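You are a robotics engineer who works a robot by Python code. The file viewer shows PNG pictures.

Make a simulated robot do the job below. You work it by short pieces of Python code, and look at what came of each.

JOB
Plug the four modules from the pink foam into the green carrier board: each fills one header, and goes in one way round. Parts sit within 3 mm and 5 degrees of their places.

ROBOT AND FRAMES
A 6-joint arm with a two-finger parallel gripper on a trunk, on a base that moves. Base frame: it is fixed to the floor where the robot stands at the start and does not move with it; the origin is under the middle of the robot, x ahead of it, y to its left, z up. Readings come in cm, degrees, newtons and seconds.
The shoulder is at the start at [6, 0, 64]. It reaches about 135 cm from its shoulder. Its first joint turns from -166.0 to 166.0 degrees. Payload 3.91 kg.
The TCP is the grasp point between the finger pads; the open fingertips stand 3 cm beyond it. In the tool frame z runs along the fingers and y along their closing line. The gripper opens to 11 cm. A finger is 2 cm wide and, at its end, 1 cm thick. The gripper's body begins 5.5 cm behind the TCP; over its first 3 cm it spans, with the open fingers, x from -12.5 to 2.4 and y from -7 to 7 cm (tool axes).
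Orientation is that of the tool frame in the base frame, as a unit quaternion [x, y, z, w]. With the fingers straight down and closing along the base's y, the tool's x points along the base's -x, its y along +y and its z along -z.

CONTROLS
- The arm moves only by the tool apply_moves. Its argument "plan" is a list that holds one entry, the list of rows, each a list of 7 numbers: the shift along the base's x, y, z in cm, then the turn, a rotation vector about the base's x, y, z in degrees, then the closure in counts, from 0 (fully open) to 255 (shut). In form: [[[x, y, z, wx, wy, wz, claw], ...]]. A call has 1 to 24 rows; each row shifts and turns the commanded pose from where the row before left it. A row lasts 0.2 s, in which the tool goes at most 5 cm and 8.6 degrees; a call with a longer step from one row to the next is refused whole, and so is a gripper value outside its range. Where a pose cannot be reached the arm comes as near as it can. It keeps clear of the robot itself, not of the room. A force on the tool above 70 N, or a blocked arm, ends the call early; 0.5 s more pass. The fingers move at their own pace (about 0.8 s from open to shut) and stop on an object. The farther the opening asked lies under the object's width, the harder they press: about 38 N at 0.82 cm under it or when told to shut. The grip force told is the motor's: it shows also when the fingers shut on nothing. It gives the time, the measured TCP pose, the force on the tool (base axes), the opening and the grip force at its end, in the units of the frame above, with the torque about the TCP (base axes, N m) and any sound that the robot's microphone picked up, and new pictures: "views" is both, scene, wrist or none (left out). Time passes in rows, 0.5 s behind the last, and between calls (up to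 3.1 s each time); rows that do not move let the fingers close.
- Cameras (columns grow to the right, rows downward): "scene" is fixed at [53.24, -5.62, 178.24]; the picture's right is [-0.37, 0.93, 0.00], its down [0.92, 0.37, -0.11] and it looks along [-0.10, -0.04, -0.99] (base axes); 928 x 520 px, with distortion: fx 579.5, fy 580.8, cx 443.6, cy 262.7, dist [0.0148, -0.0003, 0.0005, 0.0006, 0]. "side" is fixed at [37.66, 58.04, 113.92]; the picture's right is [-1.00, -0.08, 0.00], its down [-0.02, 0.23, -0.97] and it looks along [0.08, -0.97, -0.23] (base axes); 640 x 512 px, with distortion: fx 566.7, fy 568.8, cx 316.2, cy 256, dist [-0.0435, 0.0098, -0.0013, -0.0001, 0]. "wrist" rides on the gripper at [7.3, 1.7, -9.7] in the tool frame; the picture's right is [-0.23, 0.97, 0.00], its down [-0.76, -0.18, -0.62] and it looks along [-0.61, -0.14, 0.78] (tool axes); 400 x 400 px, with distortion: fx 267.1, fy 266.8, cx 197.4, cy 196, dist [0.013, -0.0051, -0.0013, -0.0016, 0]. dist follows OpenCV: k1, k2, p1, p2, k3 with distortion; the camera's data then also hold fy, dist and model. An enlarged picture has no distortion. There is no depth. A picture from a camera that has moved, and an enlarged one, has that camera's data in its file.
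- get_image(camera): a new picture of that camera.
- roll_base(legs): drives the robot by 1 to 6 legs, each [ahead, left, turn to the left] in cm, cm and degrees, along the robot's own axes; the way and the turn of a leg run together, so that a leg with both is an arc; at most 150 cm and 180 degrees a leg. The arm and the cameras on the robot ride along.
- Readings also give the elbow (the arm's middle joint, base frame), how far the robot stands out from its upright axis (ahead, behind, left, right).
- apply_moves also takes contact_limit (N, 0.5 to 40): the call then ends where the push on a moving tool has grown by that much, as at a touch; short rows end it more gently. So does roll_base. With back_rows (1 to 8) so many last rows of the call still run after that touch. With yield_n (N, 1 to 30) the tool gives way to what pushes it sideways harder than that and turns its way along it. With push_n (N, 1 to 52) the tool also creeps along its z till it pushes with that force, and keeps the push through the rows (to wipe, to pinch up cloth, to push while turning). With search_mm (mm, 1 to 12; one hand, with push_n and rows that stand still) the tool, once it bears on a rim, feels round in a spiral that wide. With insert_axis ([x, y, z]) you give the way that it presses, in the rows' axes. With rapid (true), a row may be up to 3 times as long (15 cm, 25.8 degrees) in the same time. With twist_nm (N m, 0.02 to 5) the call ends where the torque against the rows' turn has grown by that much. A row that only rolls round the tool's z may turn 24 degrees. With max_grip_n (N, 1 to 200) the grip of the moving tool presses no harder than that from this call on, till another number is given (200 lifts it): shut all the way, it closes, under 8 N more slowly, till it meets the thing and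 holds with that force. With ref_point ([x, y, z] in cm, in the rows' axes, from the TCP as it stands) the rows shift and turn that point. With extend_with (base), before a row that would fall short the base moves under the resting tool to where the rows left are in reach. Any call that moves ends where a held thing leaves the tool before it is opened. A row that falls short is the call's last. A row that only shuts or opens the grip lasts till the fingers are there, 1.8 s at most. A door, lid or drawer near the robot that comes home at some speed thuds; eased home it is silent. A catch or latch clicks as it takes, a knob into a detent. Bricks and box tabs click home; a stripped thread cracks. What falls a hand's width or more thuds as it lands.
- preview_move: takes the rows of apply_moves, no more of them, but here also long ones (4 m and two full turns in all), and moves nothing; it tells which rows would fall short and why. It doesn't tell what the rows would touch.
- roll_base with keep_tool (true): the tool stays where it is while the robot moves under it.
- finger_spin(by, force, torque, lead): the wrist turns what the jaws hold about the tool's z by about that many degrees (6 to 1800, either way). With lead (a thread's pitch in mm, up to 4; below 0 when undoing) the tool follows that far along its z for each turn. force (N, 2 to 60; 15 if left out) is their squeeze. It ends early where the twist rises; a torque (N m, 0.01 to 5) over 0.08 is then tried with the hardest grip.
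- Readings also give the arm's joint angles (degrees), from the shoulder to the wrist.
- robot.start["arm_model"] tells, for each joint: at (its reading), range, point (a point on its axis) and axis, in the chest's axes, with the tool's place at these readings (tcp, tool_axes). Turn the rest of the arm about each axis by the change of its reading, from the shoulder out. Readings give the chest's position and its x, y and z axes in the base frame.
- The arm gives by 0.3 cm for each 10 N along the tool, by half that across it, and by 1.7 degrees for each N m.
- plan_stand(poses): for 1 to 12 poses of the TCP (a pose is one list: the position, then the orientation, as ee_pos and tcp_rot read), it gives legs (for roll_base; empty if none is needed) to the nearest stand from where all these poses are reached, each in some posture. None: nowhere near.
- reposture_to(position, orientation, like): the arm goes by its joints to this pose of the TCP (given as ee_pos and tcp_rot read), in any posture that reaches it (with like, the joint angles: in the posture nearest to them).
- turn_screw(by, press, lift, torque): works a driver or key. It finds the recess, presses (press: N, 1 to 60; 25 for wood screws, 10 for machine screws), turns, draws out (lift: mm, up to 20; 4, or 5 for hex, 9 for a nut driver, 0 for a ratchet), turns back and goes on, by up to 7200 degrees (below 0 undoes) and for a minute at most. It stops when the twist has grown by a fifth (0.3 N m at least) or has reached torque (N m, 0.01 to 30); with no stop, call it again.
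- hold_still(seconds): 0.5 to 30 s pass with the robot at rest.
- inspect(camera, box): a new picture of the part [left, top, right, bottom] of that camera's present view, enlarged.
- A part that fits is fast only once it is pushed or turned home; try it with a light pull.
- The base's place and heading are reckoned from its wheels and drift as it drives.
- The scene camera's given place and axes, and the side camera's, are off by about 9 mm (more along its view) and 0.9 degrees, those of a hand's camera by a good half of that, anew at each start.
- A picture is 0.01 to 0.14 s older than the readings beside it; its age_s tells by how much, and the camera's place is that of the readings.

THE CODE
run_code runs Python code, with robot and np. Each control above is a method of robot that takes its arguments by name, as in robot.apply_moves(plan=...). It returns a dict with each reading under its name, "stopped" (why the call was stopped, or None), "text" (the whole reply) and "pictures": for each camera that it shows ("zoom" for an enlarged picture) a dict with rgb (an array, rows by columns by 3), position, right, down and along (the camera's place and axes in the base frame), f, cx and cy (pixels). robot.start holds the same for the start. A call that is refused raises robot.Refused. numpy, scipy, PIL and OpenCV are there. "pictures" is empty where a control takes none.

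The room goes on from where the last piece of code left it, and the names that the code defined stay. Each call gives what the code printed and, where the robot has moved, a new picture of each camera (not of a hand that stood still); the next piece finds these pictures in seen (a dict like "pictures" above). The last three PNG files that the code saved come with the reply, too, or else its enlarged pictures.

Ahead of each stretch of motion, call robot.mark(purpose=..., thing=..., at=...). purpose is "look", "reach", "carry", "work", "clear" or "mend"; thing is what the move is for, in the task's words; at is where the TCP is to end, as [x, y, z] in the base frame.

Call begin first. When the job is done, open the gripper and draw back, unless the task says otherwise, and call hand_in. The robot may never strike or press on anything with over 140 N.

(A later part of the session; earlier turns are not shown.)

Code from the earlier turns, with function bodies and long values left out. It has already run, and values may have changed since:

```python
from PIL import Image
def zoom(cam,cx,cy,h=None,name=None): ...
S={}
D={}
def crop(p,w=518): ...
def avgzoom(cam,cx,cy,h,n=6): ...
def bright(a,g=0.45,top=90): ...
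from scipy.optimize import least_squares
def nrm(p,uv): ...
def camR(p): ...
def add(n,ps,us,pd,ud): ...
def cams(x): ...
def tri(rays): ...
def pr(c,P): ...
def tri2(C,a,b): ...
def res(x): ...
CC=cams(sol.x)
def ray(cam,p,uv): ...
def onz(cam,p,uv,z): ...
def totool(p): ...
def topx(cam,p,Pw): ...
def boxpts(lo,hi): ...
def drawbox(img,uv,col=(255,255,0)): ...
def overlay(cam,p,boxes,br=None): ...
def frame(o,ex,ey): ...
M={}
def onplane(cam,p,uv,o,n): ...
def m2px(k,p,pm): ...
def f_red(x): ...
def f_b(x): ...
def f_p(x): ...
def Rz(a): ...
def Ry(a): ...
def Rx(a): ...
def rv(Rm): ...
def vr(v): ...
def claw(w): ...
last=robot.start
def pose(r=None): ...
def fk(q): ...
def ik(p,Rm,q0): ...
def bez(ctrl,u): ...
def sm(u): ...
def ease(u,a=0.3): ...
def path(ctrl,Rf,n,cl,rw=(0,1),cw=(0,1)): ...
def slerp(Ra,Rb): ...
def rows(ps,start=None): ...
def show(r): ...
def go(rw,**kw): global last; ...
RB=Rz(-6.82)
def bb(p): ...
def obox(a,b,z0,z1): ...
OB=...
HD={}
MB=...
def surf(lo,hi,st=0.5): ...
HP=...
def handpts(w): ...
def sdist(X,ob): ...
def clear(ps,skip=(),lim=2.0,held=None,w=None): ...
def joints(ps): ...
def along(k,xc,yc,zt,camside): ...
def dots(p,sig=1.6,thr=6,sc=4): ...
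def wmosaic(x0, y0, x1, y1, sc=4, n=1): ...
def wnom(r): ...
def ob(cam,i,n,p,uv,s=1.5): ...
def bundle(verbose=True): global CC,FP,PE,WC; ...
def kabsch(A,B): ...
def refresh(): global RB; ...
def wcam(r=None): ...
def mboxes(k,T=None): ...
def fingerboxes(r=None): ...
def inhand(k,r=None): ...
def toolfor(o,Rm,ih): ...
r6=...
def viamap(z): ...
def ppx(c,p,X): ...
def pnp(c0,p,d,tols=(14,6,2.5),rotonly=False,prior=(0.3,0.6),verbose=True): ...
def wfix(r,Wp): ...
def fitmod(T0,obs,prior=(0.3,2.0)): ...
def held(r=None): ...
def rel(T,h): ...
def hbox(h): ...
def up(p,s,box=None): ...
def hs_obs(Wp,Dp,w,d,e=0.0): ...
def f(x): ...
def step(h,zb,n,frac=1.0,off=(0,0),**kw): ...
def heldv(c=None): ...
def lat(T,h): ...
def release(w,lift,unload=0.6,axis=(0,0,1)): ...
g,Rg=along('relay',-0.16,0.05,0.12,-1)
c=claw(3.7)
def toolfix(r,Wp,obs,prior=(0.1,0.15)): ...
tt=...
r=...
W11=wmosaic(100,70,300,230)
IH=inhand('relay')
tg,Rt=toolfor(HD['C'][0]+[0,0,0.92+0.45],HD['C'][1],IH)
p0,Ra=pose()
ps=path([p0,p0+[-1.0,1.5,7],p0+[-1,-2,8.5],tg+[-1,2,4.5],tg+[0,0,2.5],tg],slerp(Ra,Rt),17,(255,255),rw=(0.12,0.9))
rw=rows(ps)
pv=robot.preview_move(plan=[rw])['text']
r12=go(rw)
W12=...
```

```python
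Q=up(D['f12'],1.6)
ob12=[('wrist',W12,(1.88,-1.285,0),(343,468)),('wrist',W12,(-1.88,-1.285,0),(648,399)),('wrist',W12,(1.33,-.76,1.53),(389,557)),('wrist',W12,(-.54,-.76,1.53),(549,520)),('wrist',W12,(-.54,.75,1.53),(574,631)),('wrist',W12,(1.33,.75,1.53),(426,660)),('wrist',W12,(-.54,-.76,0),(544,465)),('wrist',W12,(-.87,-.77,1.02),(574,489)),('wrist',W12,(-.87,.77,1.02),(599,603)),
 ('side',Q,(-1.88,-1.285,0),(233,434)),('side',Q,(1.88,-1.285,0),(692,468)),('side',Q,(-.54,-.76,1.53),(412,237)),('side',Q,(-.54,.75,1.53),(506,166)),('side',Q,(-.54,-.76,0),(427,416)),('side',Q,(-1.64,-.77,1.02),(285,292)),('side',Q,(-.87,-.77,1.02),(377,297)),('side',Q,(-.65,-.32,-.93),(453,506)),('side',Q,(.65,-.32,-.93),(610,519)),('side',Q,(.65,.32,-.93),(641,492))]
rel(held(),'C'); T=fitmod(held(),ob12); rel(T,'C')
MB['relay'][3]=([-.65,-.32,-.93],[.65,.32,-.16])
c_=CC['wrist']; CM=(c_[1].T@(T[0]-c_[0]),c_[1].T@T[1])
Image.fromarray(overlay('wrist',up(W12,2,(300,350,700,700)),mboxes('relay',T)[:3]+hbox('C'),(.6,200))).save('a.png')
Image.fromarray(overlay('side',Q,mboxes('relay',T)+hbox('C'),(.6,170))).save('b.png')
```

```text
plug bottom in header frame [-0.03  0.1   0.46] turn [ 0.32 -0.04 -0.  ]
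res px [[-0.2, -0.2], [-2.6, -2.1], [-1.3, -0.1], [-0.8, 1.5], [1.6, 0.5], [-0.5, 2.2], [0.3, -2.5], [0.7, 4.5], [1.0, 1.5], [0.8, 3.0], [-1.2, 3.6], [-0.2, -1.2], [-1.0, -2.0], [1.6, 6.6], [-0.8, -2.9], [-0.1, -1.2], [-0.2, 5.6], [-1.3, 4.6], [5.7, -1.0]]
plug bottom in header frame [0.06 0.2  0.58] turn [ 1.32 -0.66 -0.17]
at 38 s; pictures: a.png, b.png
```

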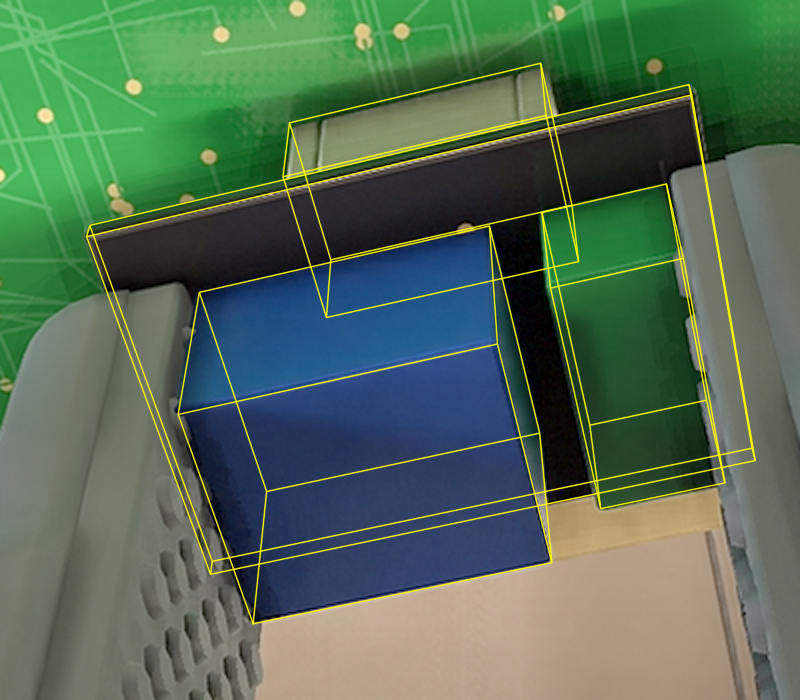

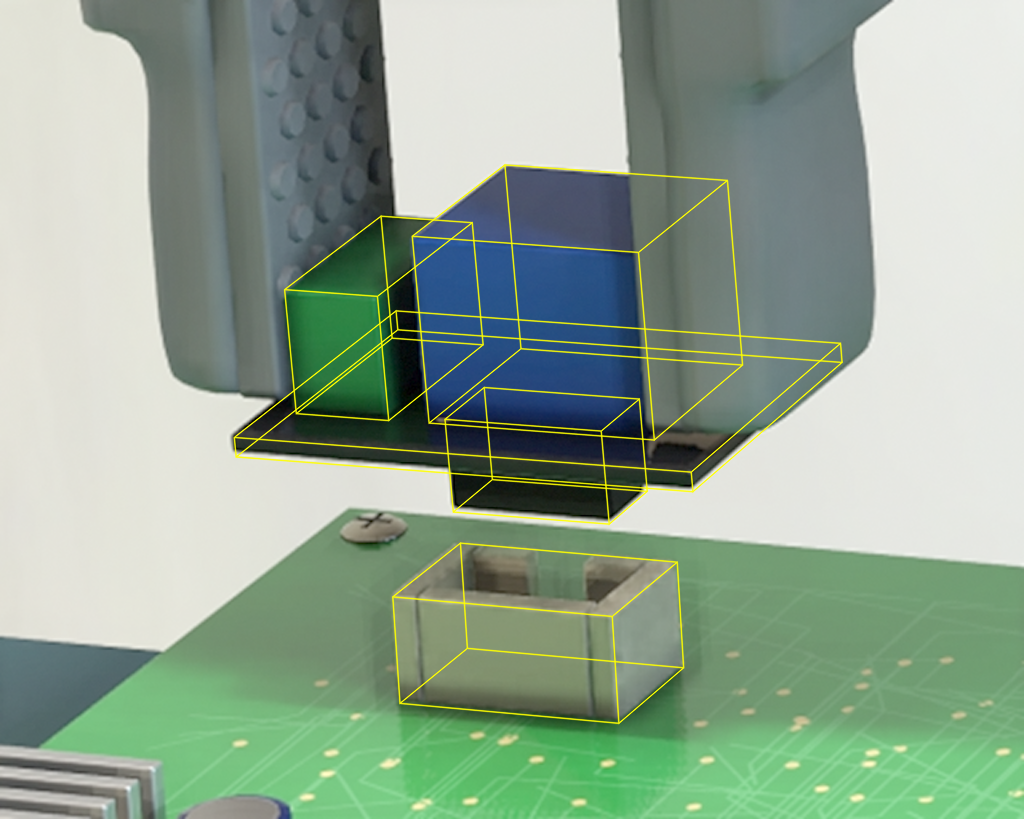

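```python
def fitfree(T0,obs,free,prior=(0.3,2.0)):
    # free: {(axis,value):sigma}
    keys=list(free)
    def f(x):
        o=T0[0]+x[:3];Rm=vr(x[3:6])@T0[1]; r=[]
        for c,p,pm,uv in obs:
            pm=np.array([v+(x[6+keys.index((i,v))] if (i,v) in free else 0) for i,v in enumerate(pm)],float)
            r.append((topx(c,p,o+Rm@pm)-uv)/(1.0 if c=='wrist' else 1.6))
        return np.r_[np.concatenate(r),x[:3]/prior[0],x[3:6]/prior[1],x[6:]/[free[k] for k in keys]]
    s=least_squares(f,np.zeros(6+len(keys)),loss='soft_l1'); print('res',s.fun[:2*len(obs)].reshape(-1,2).round(1).tolist()); print({k:round(k[1]+v,3) for k,v in zip(keys,s.x[6:])})
    return (T0[0]+s.x[:3],vr(s.x[3:6])@T0[1])
T=fitfree(T,ob12,{(2,1.53):.1,(2,1.02):.1,(1,-.76):.03,(1,.75):.03,(1,-.77):.03,(1,.77):.03,(0,1.88):.02,(0,-1.88):.02,(0,1.33):.03,(0,-.54):.03,(0,-.87):.03,(0,-1.64):.03,(2,-.93):.02}); rel(T,'C')
c_=CC['wrist']; CM=(c_[1].T@(T[0]-c_[0]),c_[1].T@T[1])
def vstep(T,h,zb,n,frac=0.8,off=(0,0)):
    # rows that take the held module from its seen pose T to the header's axis
    t,Rm=pose(); ih=(Rm.T@(T[0]-t),Rm.T@T[1]); Rn=vr((1-frac)*rv(T[1]@HD[h][1].T))@HD[h][1]
    tg,Rt=toolfor(HD[h][0]+HD[h][1]@np.array([off[0],off[1],zb])+Rn@np.array([0,0,.92]),Rn,ih)
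    rw=rows(path([t,tg],slerp(Rm,Rt),n,(255,255))); print('sum',np.array(rw).sum(0)[:6]); return rw
rw=vstep(T,'C',0.15,3)
```

```text
res [[-0.6, 0.5], [-0.9, -0.3], [-0.0, -1.1], [-0.6, 1.6], [1.0, -0.3], [-0.2, 0.5], [0.8, -0.4], [-0.0, 2.2], [-0.0, 0.3], [-0.4, -1.3], [-1.2, 0.1], [0.3, 0.2], [-0.3, -0.1], [1.0, 1.1], [-0.2, -0.1], [-0.6, 1.1], [-0.2, 0.7], [-1.1, 0.4], [3.5, -3.2]]
{(2, 1.53): np.float64(1.479), (2, 1.02): np.float64(0.971), (1, -0.76): np.float64(-0.753), (1, 0.75): np.float64(0.743), (1, -0.77): np.float64(-0.798), (1, 0.77): np.float64(0.752), (0, 1.88): np.float64(1.885), (0, -1.88): np.float64(-1.889), (0, 1.33): np.float64(1.318), (0, -0.54): np.float64(-0.54), (0, -0.87): np.float64(-0.865), (0, -1.64): np.float64(-1.625), (2, -0.93): np.float64(-0.931)}
plug bottom in header frame [0.06 0.21 0.62] turn [ 1.42 -0.57 -0.41]
sum [ 0.04  0.13 -0.46  1.08 -0.59  0.33]
at 38 s; pictures: none, as the robot has not moved
```

```python
MB['relay'][1]=([-.54,-.75,0],[1.32,.745,1.48]); MB['relay'][2]=([-1.63,-.78,0],[-.865,.76,.97]); MB['relay'][3]=([-.65,-.3,-.93],[.65,.3,-.16])
r13=go(rw)
W13=wmosaic(90,20,290,190); CC['wrist']=wfix(r13,W13); T13=heldv(); rel(T13,'C')
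D['f13']=avgzoom('side',154,336,44,4); Q=up(D['f13'],2.5,(110,100,520,480))
Image.fromarray(overlay('side',Q,mboxes('relay',T13)+hbox('C'),(.6,170))).save('a.png'); Image.fromarray(bright(Q['rgb'],.6,170)).save('b.png')
```

```text
t: 39.1
ee_pos: [65.65, -13.79, 87.16]
tcp_rot: [0.749, 0.663, 0.008, -0.004]
force: [-0.5, -1.0, 0.8]
wrist_torque: [-0.06, 0.0, -0.02]
gripper_width: 2.89
finger_force: 38.4
joint angles: [13.4, 3.3, 0.0, 107.4, 1.0, 69.1, 83.2]
elbow: [13.68, -2.13, 123.18]
joints allow a turn about the tool's z of: [90.0, -250.0]
robot x, y, heading: [-0.24, -0.01, -0.1]
stands out: [73.4, 30.5, 30.5, 30.5]
chest position: [6.26, -0.01, 63.89]
chest axes: [[1.0, -0.0001, -0.0031], [0.0001, 1.0, 0.0007], [0.0031, -0.0007, 1.0]]
pnp 76 of 103 rms [0.15 0.26] shift [-0.03 -0.08 -0.1  -0.23  0.01  0.07]
plug bottom in header frame [-0.07  0.03  0.13] turn [ 0.19 -0.11 -0.  ]
at 39 s; pictures: scene, wrist, side, a.png, b.png
```

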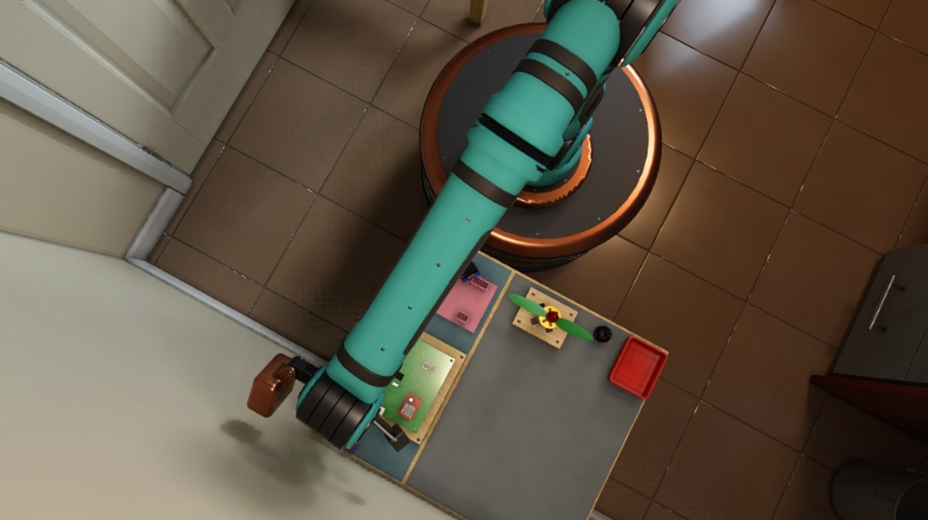

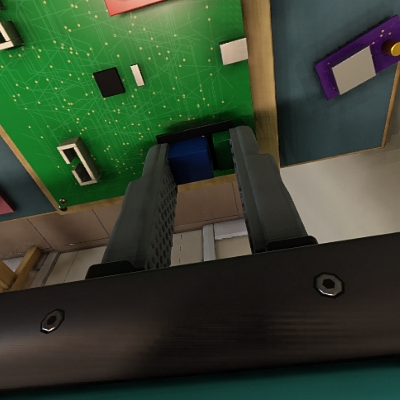

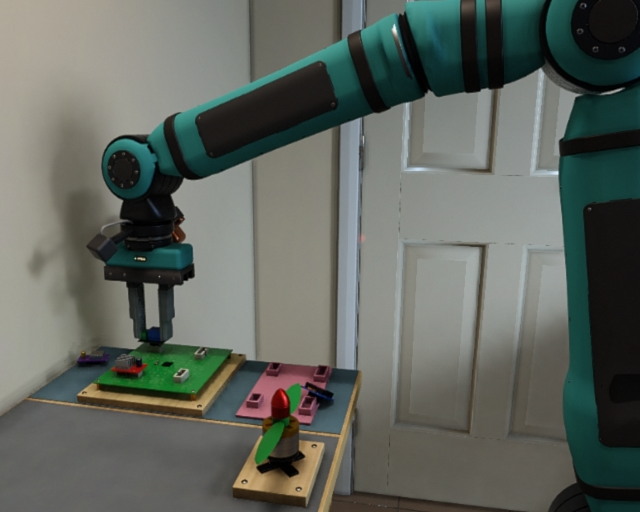

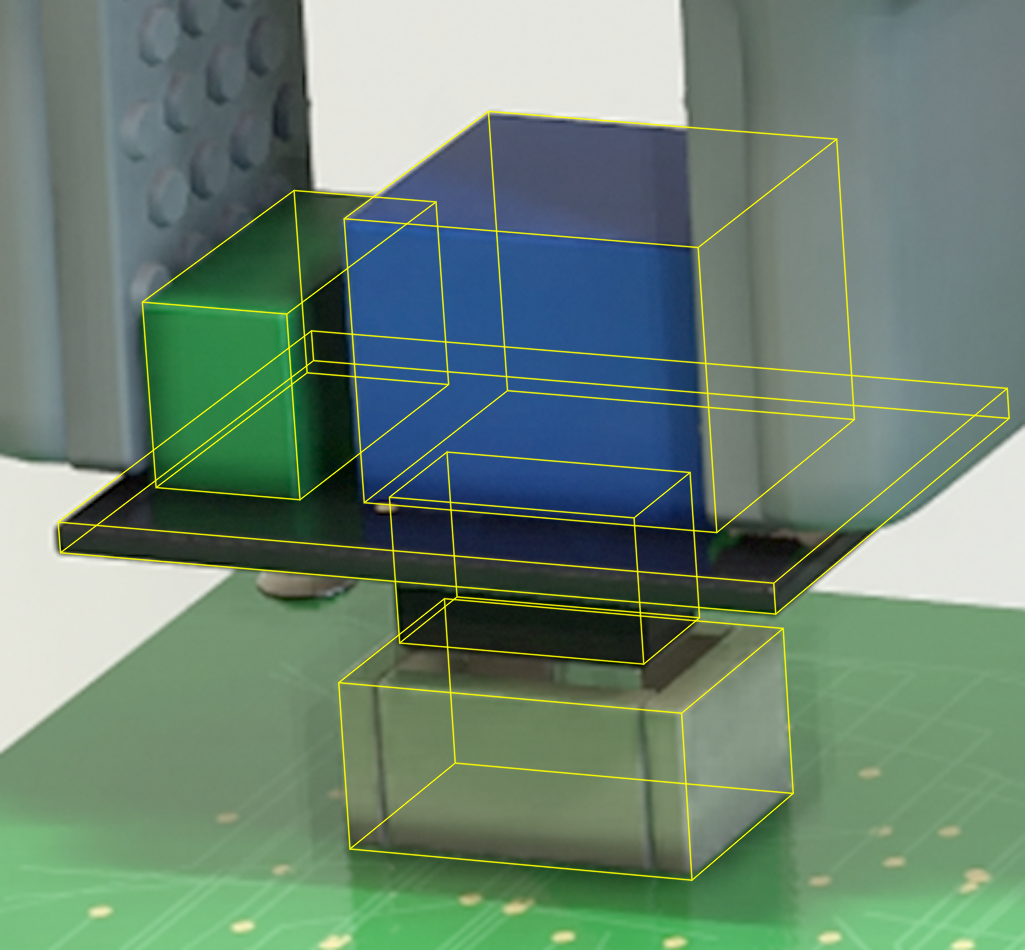

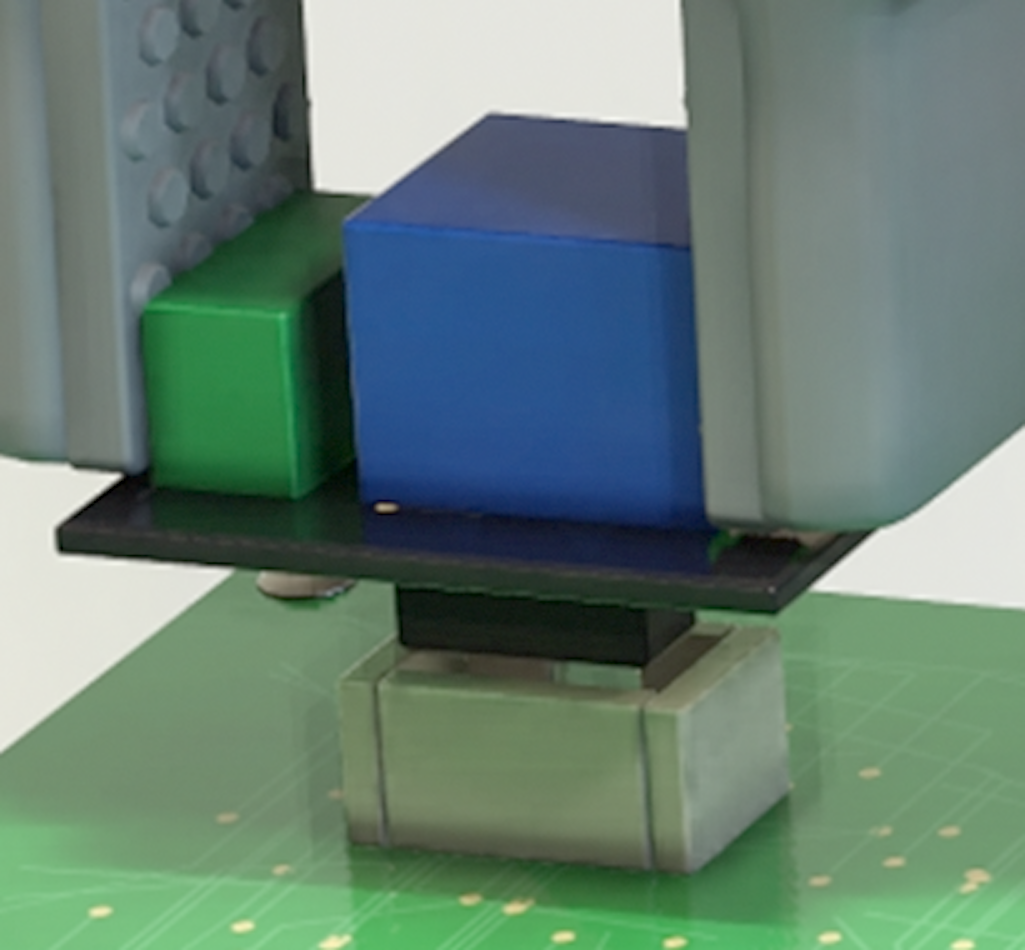

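```python
def depth(T,h): return (T[0]+T[1]@[0,0,-.92]-HD[h][0])[2]
d=0.9*lat(T13,'C'); print(d)
robot.mark(purpose='work',thing='relay module',at=[float(v) for v in pose()[0]+d+[0,0,-0.88]])
rw=[[float(d[0]),float(d[1]),-0.02,0,0,0,255]]+[[0,0,-0.13,0,0,0,255]]*5
r14=go(rw,contact_limit=7)
W14=wmosaic(90,20,290,190); CC['wrist']=wfix(r14,W14); T14=heldv(); rel(T14,'C')
if depth(T14,'C')<-0.14:
    r14=go([[0,0,0,0,0,0,255]]*6,push_n=24)
    W14=wmosaic(90,20,290,190); CC['wrist']=wfix(r14,W14); T14=heldv(); rel(T14,'C')
D['f14']=avgzoom('side',154,338,44,4); Q=up(D['f14'],2.5,(110,100,520,480))
Image.fromarray(overlay('side',Q,mboxes('relay',T14)[:3]+hbox('C'),(.6,170))).save('a.png')
```

```text
[-0.06  0.03  0.  ]
t: 41.0
ee_pos: [65.67, -13.91, 86.81]
tcp_rot: [0.749, 0.663, 0.006, -0.004]
force: [-1.9, -2.2, -0.4]
wrist_torque: [-0.11, 0.05, 0.03]
gripper_width: 2.89
finger_force: 37.7
joint angles: [13.4, 3.4, 0.0, 107.6, 0.9, 68.8, 83.2]
elbow: [14.24, -2.05, 122.89]
joints allow a turn about the tool's z of: [90.0, -250.0]
robot x, y, heading: [-0.24, -0.01, -0.1]
stands out: [73.3, 30.5, 30.5, 30.5]
chest position: [6.25, -0.0, 63.89]
chest axes: [[1.0, 0.0001, -0.003], [-0.0001, 1.0, 0.0007], [0.003, -0.0007, 1.0]]
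stopped in row 6: the force on the tool changed by as much as was asked; the commanded pose now lies on the row's line, as far along as the tool got
pnp 76 of 101 rms [0.17 0.38] shift [-0.1   0.02 -0.08 -0.12 -0.08  0.06]
plug bottom in header frame [-0.03  0.03 -0.21] turn [ 0.24 -0.18 -0.01]
t: 42.4
ee_pos: [65.56, -13.82, 86.28]
tcp_rot: [0.749, 0.663, 0.007, -0.002]
force: [-2.6, -4.9, 23.3]
mean force: [-1.67, -4.11, 12.73]
wrist_torque: [-0.12, 0.18, 0.03]
gripper_width: 2.89
finger_force: 37.7
joint angles: [13.3, 3.6, 0.0, 108.0, 0.8, 68.0, 83.4]
elbow: [13.87, -2.27, 122.92]
joints allow a turn about the tool's z of: [90.0, -250.0]
robot x, y, heading: [-0.24, -0.01, -0.1]
stands out: [73.3, 30.5, 30.5, 30.5]
chest position: [6.13, -0.18, 63.87]
chest axes: [[1.0, -0.0001, -0.0017], [0.0001, 1.0, 0.0006], [0.0017, -0.0006, 1.0]]
heard: snap
pnp 71 of 98 rms [0.14 0.35] shift [ 0.02 -0.05 -0.08 -0.18 -0.07  0.06]
plug bottom in header frame [-0.05  0.03 -0.73] turn [ 0.37  0.05 -0.01]
at 42 s; pictures: scene, wrist, side, a.png
```

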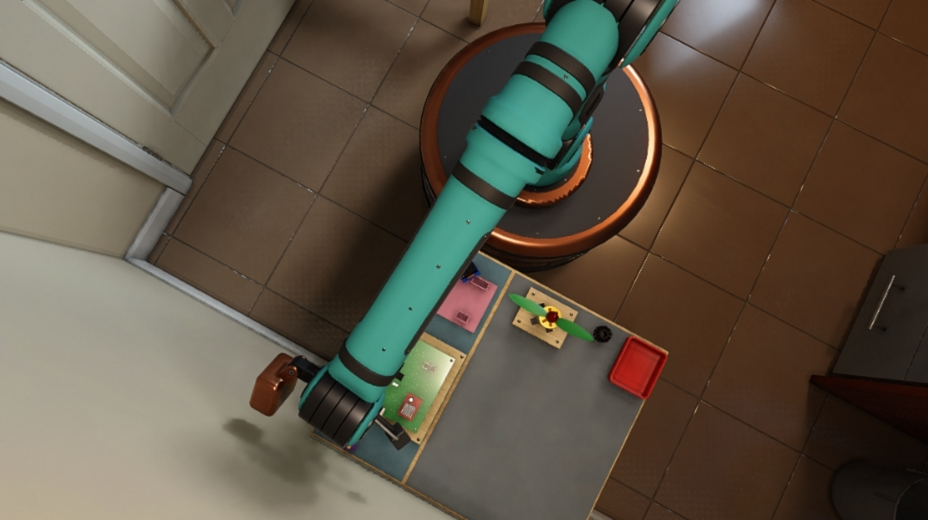

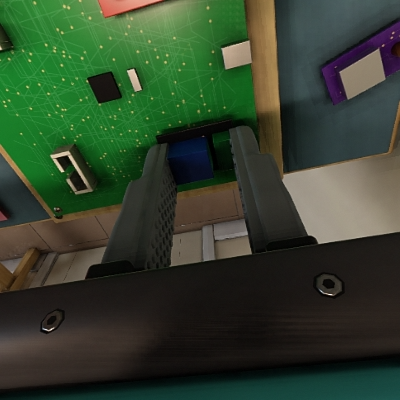

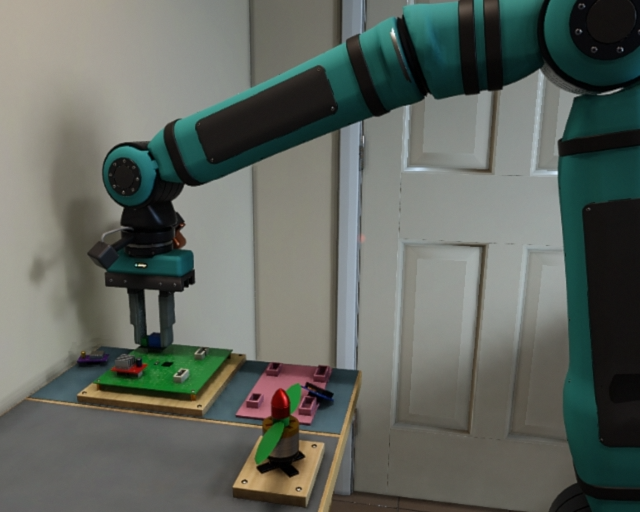

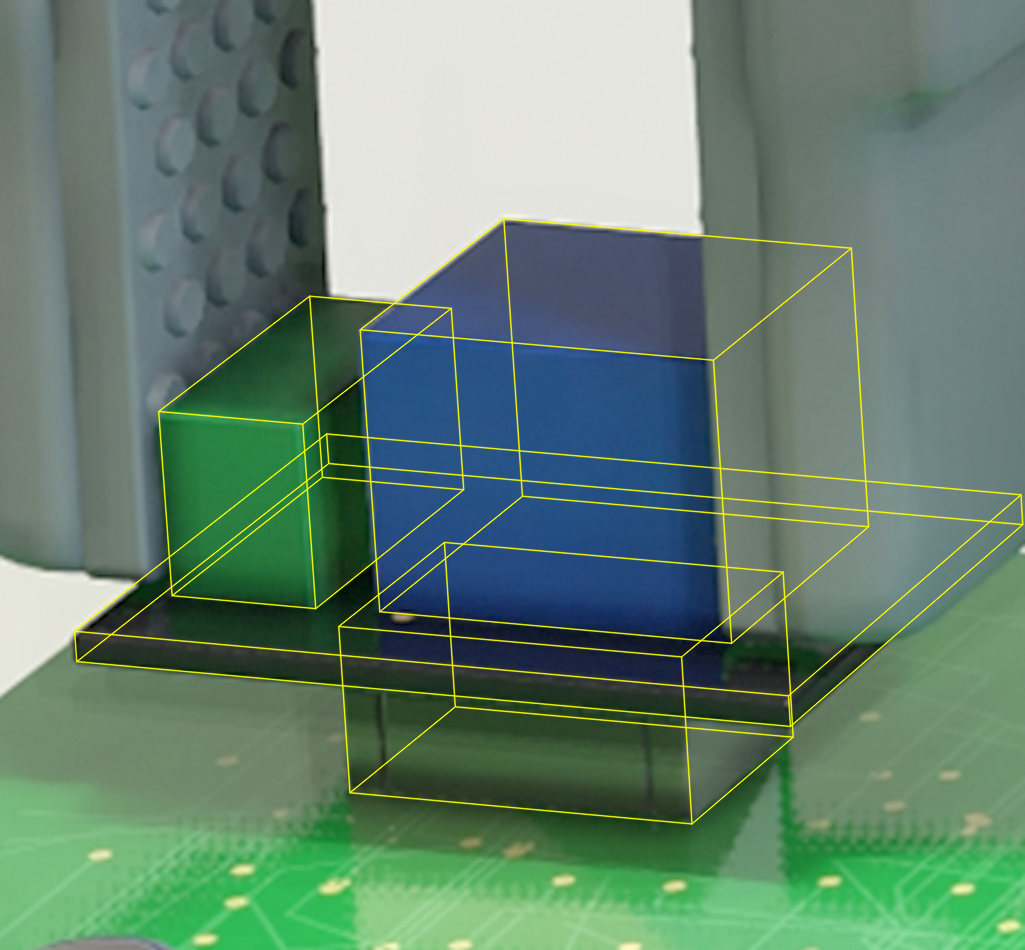

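```python
M['relay']=T14
nW=RB[:,0]
print('table far edge',[float(onz('scene',S['purple'],uv,79.95)@nW) for uv in [(0,225),(530,518)]],'skirting',[[round(float(onz('scene',S['wall'],uv,z)@nW),2) for uv in [(75,41),(735,405)]] for z in (8,10,12)], 'purple',M['purple'][0],M['purple'][0]@nW)
def tbox(c,Rm,lo,hi,r=None):
    t,Rt=pose(r); return (boxpts(lo,hi)@Rm.T+c)@Rt.T+t
camb=(WC[0],WC[1],[-1.15,-1.15,-2.2],[1.15,1.15,0.1])
orb=(np.array([-10.6,2.6,-9.9]),Rx(-35),[-1.7,-3.4,-3.3],[1.7,3.4,3.3])
S['h14']=avgzoom('scene',330,410,100,2); D['h14']=avgzoom('side',140,255,100,2)
def views():
    a=overlay('scene',S['h14'],[tbox(*camb,r14),tbox(*orb,r14)],(.7,220)); b=overlay('side',D['h14'],[tbox(*camb,r14)],(.7,220))
    c=overlay('side',D['cam'],[tbox(*camb,robot.start)],(.7,220)); d=overlay('side',D['grip'],[tbox(*orb,robot.start)],(.7,220))
    Image.fromarray(a).save('a.png'); Image.fromarray(np.hstack([b,c])).save('b.png')
    p=r6['pictures'].get('side')
    e=overlay('scene',S['hand'],[tbox(*orb,robot.start)],(.7,220))
    Image.fromarray(np.hstack([d,e[:512,100:600]])).save('c.png')
views()
```

```text
table far edge [78.4334249367834, 78.41109859311172] skirting [[78.91, 79.02], [78.62, 78.72], [78.32, 78.42]] purple [ 74.55 -13.35  80.98] 75.61235936786218
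at 42 s; pictures: a.png, b.png, c.png
```

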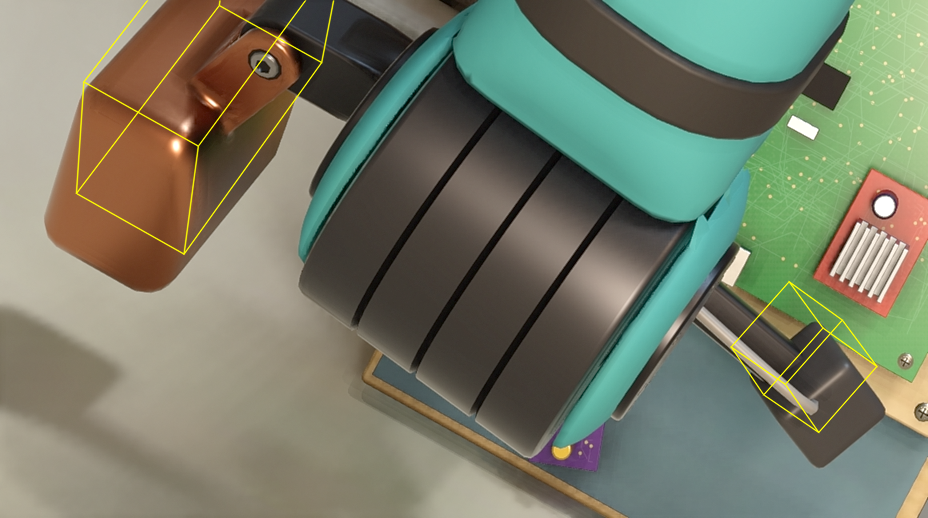

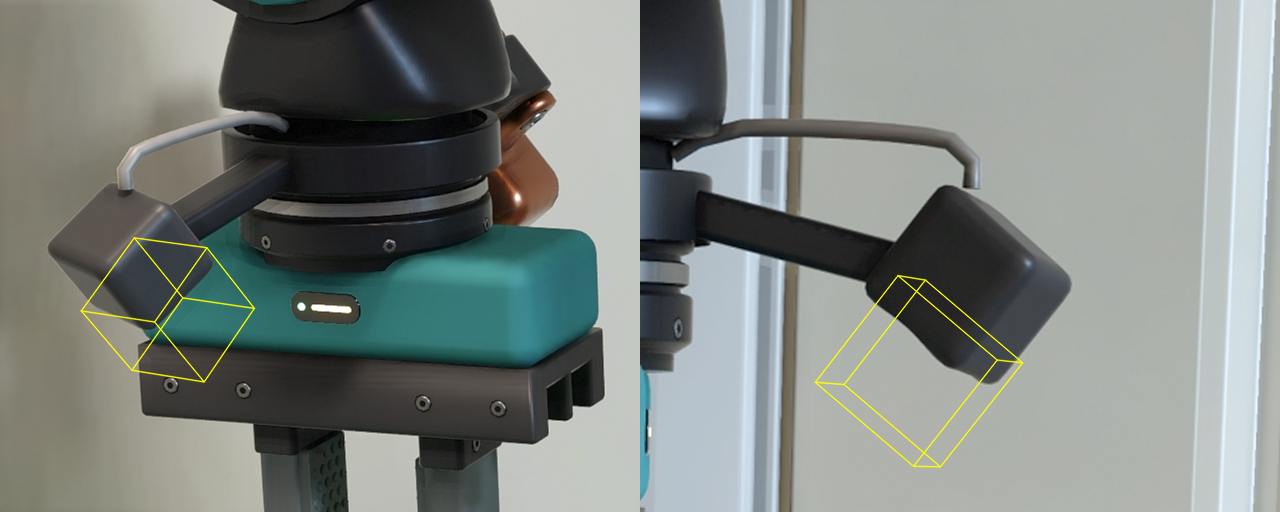

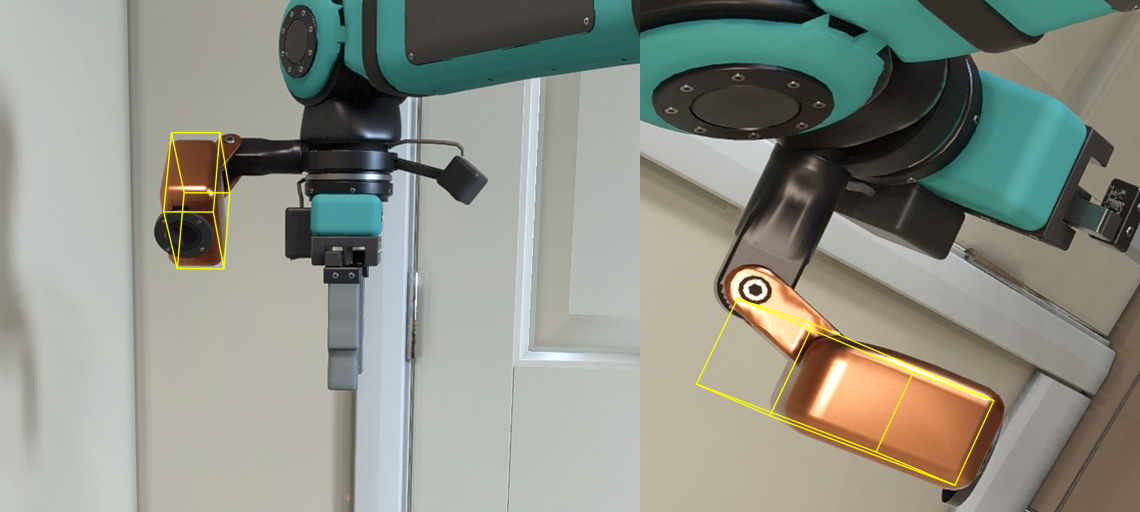

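```python
camb=(WC[0],WC[1],[-1.25,-1.25,-3.95],[1.25,1.25,-1.4])
orb=(np.array([-10.7,3.4,-9.8]),Rx(-40),[-1.9,-3.6,-3.6],[1.9,3.6,3.6])
views()
HP['cam']=np.vstack([surf(camb[2],camb[3],.3)@camb[1].T+camb[0],np.array([[x,1.8,-13.9] for x in (6,7,8,8.6)])])
HP['orange']=surf([-12.8,-1.5,-14],[-8.3,8.3,-5.5])
OB['wall']=(np.zeros(3),RB,np.array([78.35,-200,0]),np.array([90,200,250.]))
def leaned(t,x0,zc):
    o,Rm=M['purple']; Rm=Rz(np.degrees(np.arctan2(Rm[1,0],Rm[0,0]))); s,c_=np.sin(np.radians(t)),np.cos(np.radians(t))
    z=Rm@np.array([-s,0,-c_]); x=Rm@np.array([-c_,0,s])
    return o+Rm@np.array([x0,0,zc])+x-3*z,np.array([x,np.cross(z,x),z]).T
for t,x0 in [(26,1.2),(28,1.2),(30,1.1),(32,1.0),(30,1.4)]:
    g,Rg=leaned(t,x0,-0.72); print(t,x0,end=' '); clear([(g,Rg,claw(3.1))],lim=2.5,skip=('purple',))
g,Rg=leaned(28,1.2,-.72); print(ik(g,Rg,last['joint angles']))
```

```text
26 1.2 [(-0.33, ('cam', 'wall'), 0), (0.21, ('fingers', 'table'), 0), (0.58, ('orange', 'board'), 0), (1.06, ('orange', 'relay1'), 0), (1.32, ('fingers', 'wall'), 0), (1.32, ('orange', 'hA'), 0), (1.44, ('orange', 'relay0'), 0), (1.7, ('orange', 'wood'), 0), (1.75, ('fingers', 'usb'), 0), (1.81, ('fingers', 'wood'), 0), (2.18, ('orange', 'hC'), 0), (2.2, ('bbox', 'relay1'), 0), (2.37, ('fingers', 'board'), 0), (2.42, ('orange', 'relay3'), 0)]
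28 1.2 [(0.08, ('orange', 'board'), 0), (0.21, ('fingers', 'table'), 0), (0.25, ('cam', 'wall'), 0), (1.17, ('orange', 'relay0'), 0), (1.2, ('orange', 'wood'), 0), (1.21, ('orange', 'relay1'), 0), (1.32, ('orange', 'hA'), 0), (1.35, ('fingers', 'wall'), 0), (1.63, ('fingers', 'usb'), 0), (1.73, ('fingers', 'wood'), 0), (1.95, ('bbox', 'relay1'), 0), (2.04, ('orange', 'hC'), 0), (2.18, ('orange', 'table'), 0), (2.26, ('fingers', 'board'), 0), (2.33, ('orange', 'relay3'), 0), (2.46, ('bbox', 'relay2'), 0)]
30 1.1 [(0.0, ('orange', 'board'), 0), (0.21, ('fingers', 'table'), 0), (0.7, ('orange', 'wood'), 0), (0.74, ('cam', 'wall'), 0), (0.87, ('orange', 'relay0'), 0), (1.25, ('orange', 'relay1'), 0), (1.28, ('fingers', 'wall'), 0), (1.32, ('orange', 'hA'), 0), (1.59, ('fingers', 'usb'), 0), (1.68, ('orange', 'table'), 0), (1.69, ('fingers', 'wood'), 0), (1.7, ('bbox', 'relay1'), 0), (1.87, ('orange', 'hC'), 0), (2.19, ('orange', 'relay3'), 0), (2.21, ('bbox', 'relay2'), 0), (2.23, ('fingers', 'board'), 0)]
32 1.0 [(-0.08, ('orange', 'board'), 0), (0.19, ('orange', 'wood'), 0), (0.21, ('fingers', 'table'), 0), (0.64, ('orange', 'relay0'), 0), (1.17, ('orange', 'table'), 0), (1.22, ('fingers', 'wall'), 0), (1.23, ('cam', 'wall'), 0), (1.27, ('orange', 'relay1'), 0), (1.32, ('orange', 'hA'), 0), (1.44, ('bbox', 'relay1'), 0), (1.54, ('fingers', 'usb'), 0), (1.65, ('fingers', 'wood'), 0), (1.75, ('orange', 'hC'), 0), (1.95, ('bbox', 'relay2'), 0), (2.1, ('orange', 'relay3'), 0), (2.19, ('fingers', 'board'), 0), (2.48, ('body', 'relay1'), 0)]
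30 1.4 [(0.0, ('orange', 'board'), 0), (0.21, ('fingers', 'table'), 0), (0.7, ('orange', 'wood'), 0), (1.02, ('cam', 'wall'), 0), (1.08, ('orange', 'relay0'), 0), (1.32, ('orange', 'hA'), 0), (1.33, ('fingers', 'usb'), 0), (1.54, ('orange', 'relay1'), 0), (1.55, ('fingers', 'wood'), 0), (1.57, ('fingers', 'wall'), 0), (1.68, ('orange', 'table'), 0), (1.7, ('bbox', 'relay1'), 0), (1.98, ('fingers', 'board'), 0), (2.14, ('orange', 'hC'), 0), (2.23, ('bbox', 'relay2'), 0), (2.47, ('orange', 'relay3'), 0)]
[ 15.4    4.27   0.   113.38  20.64  39.13 138.31]
at 42 s; pictures: a.png, b.png, c.png
```

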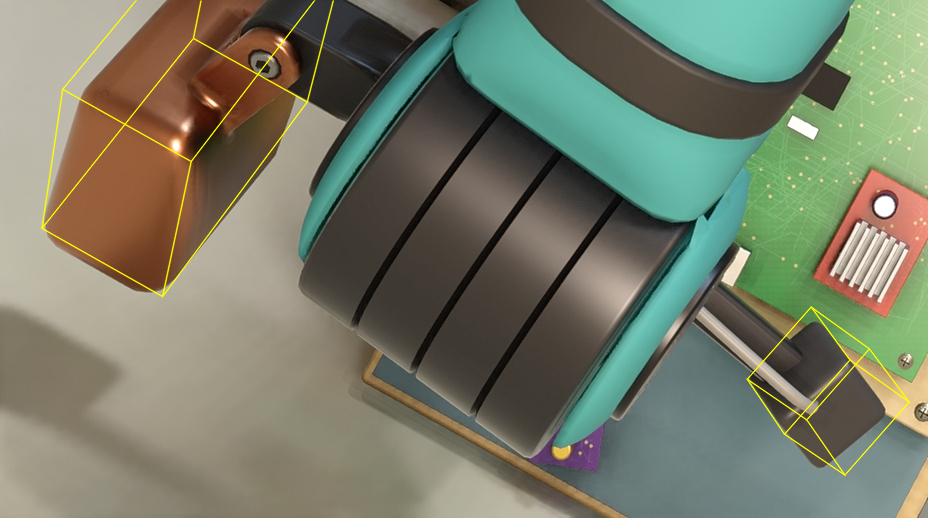

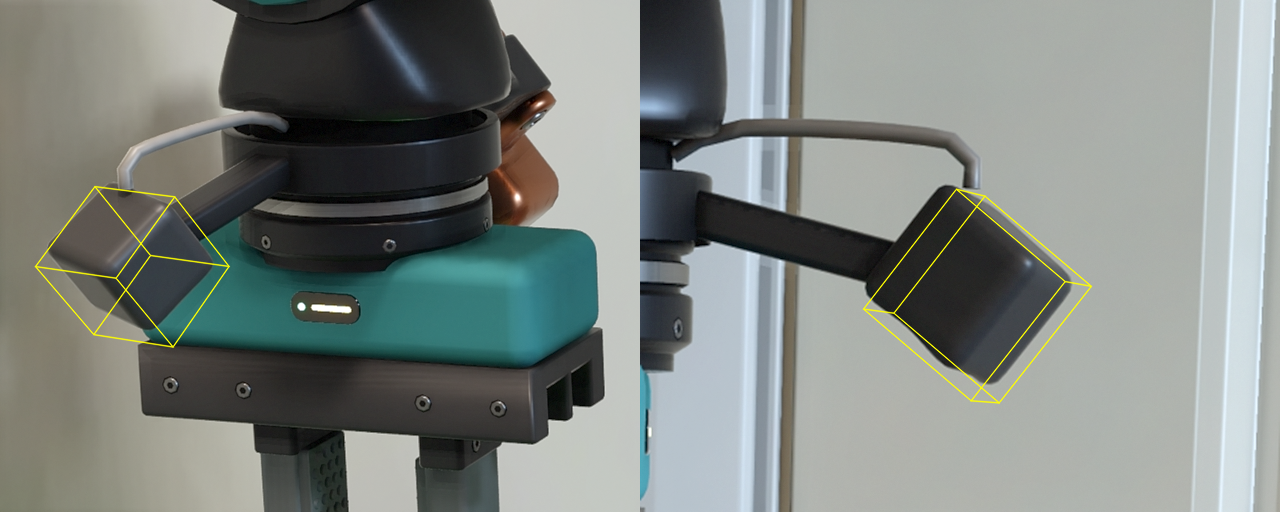

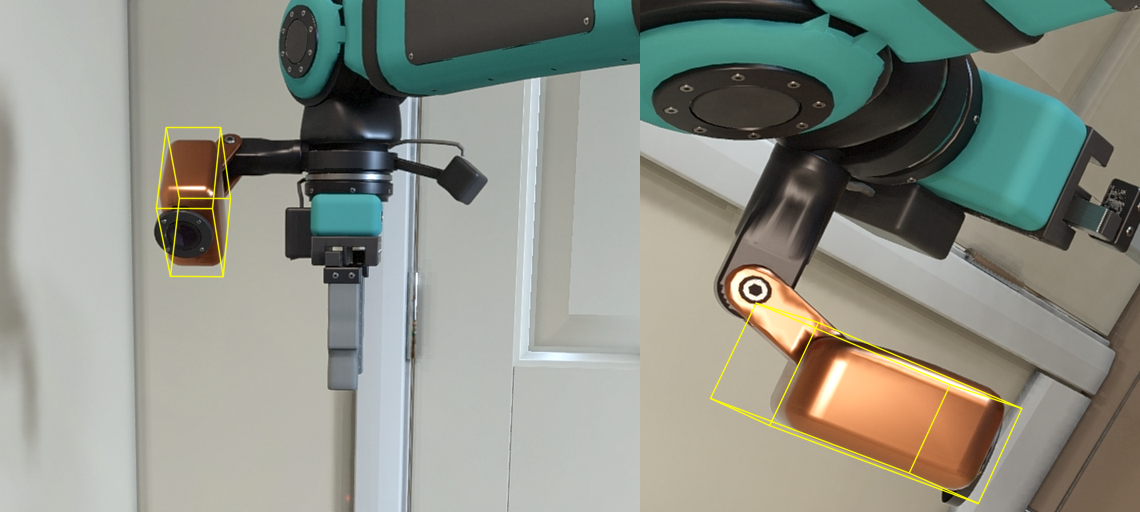

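```python
X=surf(orb[2],orb[3],.3)@orb[1].T+orb[0]; X[:,2]=np.minimum(X[:,2],-5.4)
th=np.linspace(0,2*np.pi,24); ring=np.array([-11.1,6.4,-7.4])+2.1*(np.outer(np.cos(th),[1,0,0])+np.outer(np.sin(th),[0,.64,-.77]))
HP['orange']=np.vstack([X,ring,surf([-9.3,-1,-15.2],[-3,1.5,-12],.6)])
o,Rm,lo,hi=OB['board']; lo=lo.copy(); lo[2]=81; OB['board']=(o,Rm,lo,hi)
for t,x0 in [(30,1.1),(32,1.0),(32,1.2),(33,1.0),(34,0.9)]:
    g,Rg=leaned(t,x0,-0.72); print(t,x0,end=' '); clear([(g,Rg,claw(3.1))],lim=1.8,skip=('purple',))
g,Rg=leaned(32,1.05,-0.72); c=claw(3.1)
pre=g+np.array([-1.0,-0.2,2.6])
p1=pose()[0]+[0,0,3.0]; Ra=pose()[1]
ps=path([p1,p1+[0,0,2.5],pre+[-4,0,7],pre+[-1.2,-.2,3.5],pre],slerp(Ra,Rg),18,(claw(3.8),c),rw=(0,0.85),cw=(0.4,0.7))
rw=rows(ps,(p1,Ra)); print(np.abs(np.array(rw)).max(0),np.linalg.norm(np.array(rw)[:,3:6],axis=1).max()); joints(ps); clear(ps,lim=3)
clear(path([pre,g+[0,0,1],g],slerp(Rg,Rg),6,(c,c)),lim=1.6)
print(robot.preview_move(plan=[[[0,0,3.0,0,0,0,150]]+rw+rows([(g,Rg,c)],(pre,Rg))])['text'])
ih=(Rg.T@(M['purple'][0]-g),Rg.T@M['purple'][1]); tg,Rt=toolfor(HD['B'][0]+[0,0,0.17],HD['B'][1],ih); print('seated',tg); clear([(tg,Rt,claw(3.1))],lim=2.5,skip=('purple',)); print(ik(tg,Rt,last['joint angles']))
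```

```text
30 1.1 [(0.21, ('fingers', 'table'), 0), (0.74, ('cam', 'wall'), 0), (1.28, ('fingers', 'wall'), 0), (1.59, ('fingers', 'usb'), 0), (1.63, ('orange', 'wood'), 0), (1.69, ('fingers', 'wood'), 0), (1.7, ('bbox', 'relay1'), 0)]
32 1.0 [(0.21, ('fingers', 'table'), 0), (1.22, ('fingers', 'wall'), 0), (1.23, ('cam', 'wall'), 0), (1.32, ('orange', 'wood'), 0), (1.44, ('bbox', 'relay1'), 0), (1.53, ('orange', 'table'), 0), (1.54, ('fingers', 'usb'), 0), (1.65, ('fingers', 'wood'), 0)]
32 1.2 [(0.21, ('fingers', 'table'), 0), (1.37, ('orange', 'wood'), 0), (1.38, ('fingers', 'usb'), 0), (1.41, ('fingers', 'wall'), 0), (1.42, ('cam', 'wall'), 0), (1.44, ('bbox', 'relay1'), 0), (1.57, ('fingers', 'wood'), 0), (1.58, ('orange', 'table'), 0)]
33 1.0 [(0.21, ('fingers', 'table'), 0), (1.18, ('orange', 'wood'), 0), (1.24, ('fingers', 'wall'), 0), (1.31, ('bbox', 'relay1'), 0), (1.35, ('orange', 'table'), 0), (1.47, ('fingers', 'usb'), 0), (1.53, ('cam', 'wall'), 0), (1.61, ('fingers', 'wood'), 0), (1.73, ('orange', 'board'), 0)]
34 0.9 [(0.21, ('fingers', 'table'), 0), (1.01, ('orange', 'wood'), 0), (1.16, ('fingers', 'wall'), 0), (1.16, ('orange', 'table'), 0), (1.17, ('bbox', 'relay1'), 0), (1.47, ('fingers', 'usb'), 0), (1.55, ('orange', 'board'), 0), (1.62, ('fingers', 'wood'), 0), (1.7, ('bbox', 'relay2'), 0), (1.73, ('cam', 'wall'), 0)]
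[  0.81   0.04   0.71   2.04   1.8    5.57 183.  ] 6.199586309969091
q end [ 16.47   1.69   0.   114.28  24.86  38.15 134.48] min [ 13.41   1.02   0.   105.73   1.24  38.15  84.07] max [ 17.07   2.92   0.   114.28  24.86  70.87 134.73] step [0.68 0.51 0.   1.31 2.35 3.71 4.29] elbow [ 12.1   -1.85 123.11]
[(1.49, ('fingers', 'purple1'), 17), (1.63, ('fingers', 'relay1'), 0), (1.92, ('fingers', 'purple0'), 17), (2.14, ('fingers', 'relay2'), 0), (2.24, ('fingers', 'wall'), 17), (2.25, ('cam', 'wall'), 17), (2.33, ('fingers', 'usb'), 17), (2.4, ('fingers', 'wood'), 17), (2.67, ('fingers', 'purple2'), 17), (2.81, ('fingers', 'table'), 17), (2.99, ('fingers', 'board'), 17)]
[(0.21, ('fingers', 'table'), 5), (0.46, ('fingers', 'purple0'), 3), (0.75, ('fingers', 'purple1'), 4), (1.24, ('fingers', 'purple2'), 5), (1.27, ('fingers', 'wall'), 5), (1.28, ('cam', 'wall'), 5), (1.33, ('orange', 'wood'), 5), (1.44, ('bbox', 'relay1'), 5), (1.5, ('fingers', 'usb'), 5), (1.54, ('orange', 'table'), 5)]
every row is in reach
seated [59.01 -7.29 85.63]
[(0.36, ('fingers', 'board'), 0), (0.99, ('fingers', 'hB'), 0), (1.48, ('fingers', 'wood'), 0), (2.46, ('fingers', 'table'), 0)]
[ 19.09  -0.61   0.   117.11  32.09  74.5   66.34]
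at 42 s; pictures: scene, wrist, side
```

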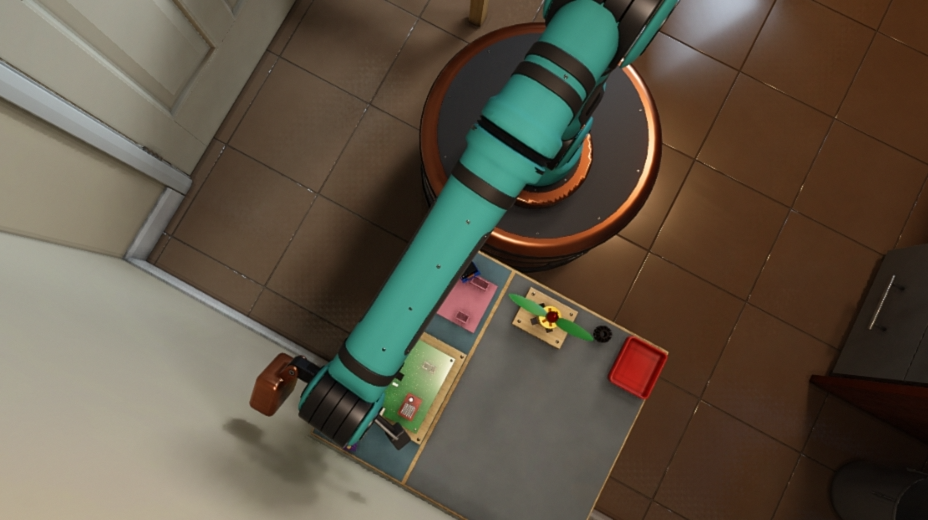

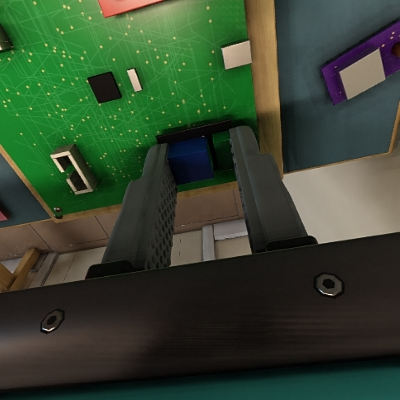

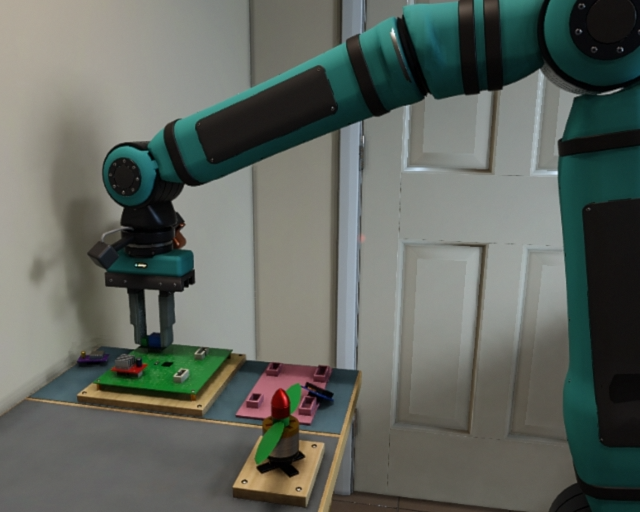

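```python
rwc=release(3.8,3.0,unload=1.0)
robot.mark(purpose='clear',thing='relay module',at=[float(v) for v in p1])
r=go(rwc)
p1,Ra=pose()
if not r['stopped'] and r['gripper_width']>3.5:
    ps=path([p1,p1+[0,0,2.5],pre+[-4,0,7],pre+[-1.2,-.2,3.5],pre],slerp(Ra,Rg),18,(claw(3.8),c),rw=(0,0.85),cw=(0.4,0.7))
    robot.mark(purpose='reach',thing='purple module',at=[float(v) for v in g])
    r15=go(rows(ps)); print('err',pose()[1].T@(pose()[0]-pre),rv(pose()[1]@Rg.T))
    CC['wrist']=wcam()
    W15=wmosaic(100,90,300,290); D['f15']=avgzoom('side',96,345,64,3)
    Image.fromarray(overlay('wrist',W15,mboxes('purple')[:2]+fingerboxes(),(.8,220))).save('a.png')
    Image.fromarray(overlay('side',D['f15'],mboxes('purple')[:2]+fingerboxes(),(.8,200))).save('b.png')
```

```text
t: 44.5
ee_pos: [65.67, -13.75, 89.29]
tcp_rot: [0.749, 0.662, 0.005, -0.005]
force: [0.6, 0.0, 0.1]
wrist_torque: [-0.01, 0.01, 0.0]
gripper_width: 3.78
finger_force: 0.1
joint angles: [13.3, 2.8, 0.0, 105.7, 0.9, 71.3, 83.4]
elbow: [13.15, -1.61, 122.58]
joints allow a turn about the tool's z of: [90.0, -250.0]
robot x, y, heading: [-0.24, -0.01, -0.1]
stands out: [73.4, 30.5, 30.5, 30.5]
chest position: [6.24, -0.05, 63.91]
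chest axes: [[1.0, 0.0, -0.0032], [0.0, 1.0, 0.0005], [0.0032, -0.0005, 1.0]]
t: 48.3
ee_pos: [71.77, -13.88, 85.91]
tcp_rot: [0.955, 0.106, 0.275, -0.026]
force: [-0.4, -0.3, 0.5]
wrist_torque: [-0.02, 0.01, -0.03]
gripper_width: 3.06
finger_force: 0.1
joint angles: [16.4, 1.1, 0.0, 114.6, 24.2, 37.8, 135.1]
elbow: [11.16, -1.27, 123.16]
joints allow a turn about the tool's z of: [30.0, -300.0]
robot x, y, heading: [-0.24, -0.01, -0.1]
stands out: [74.6, 30.5, 30.5, 30.5]
chest position: [6.22, -0.05, 63.91]
chest axes: [[1.0, 0.0, -0.003], [0.0, 1.0, 0.0006], [0.003, -0.0006, 1.0]]
err [-0.03 -0.07  0.01] [-0.47 -0.18 -0.35]
at 48 s; pictures: scene, wrist, side, a.png, b.png
```

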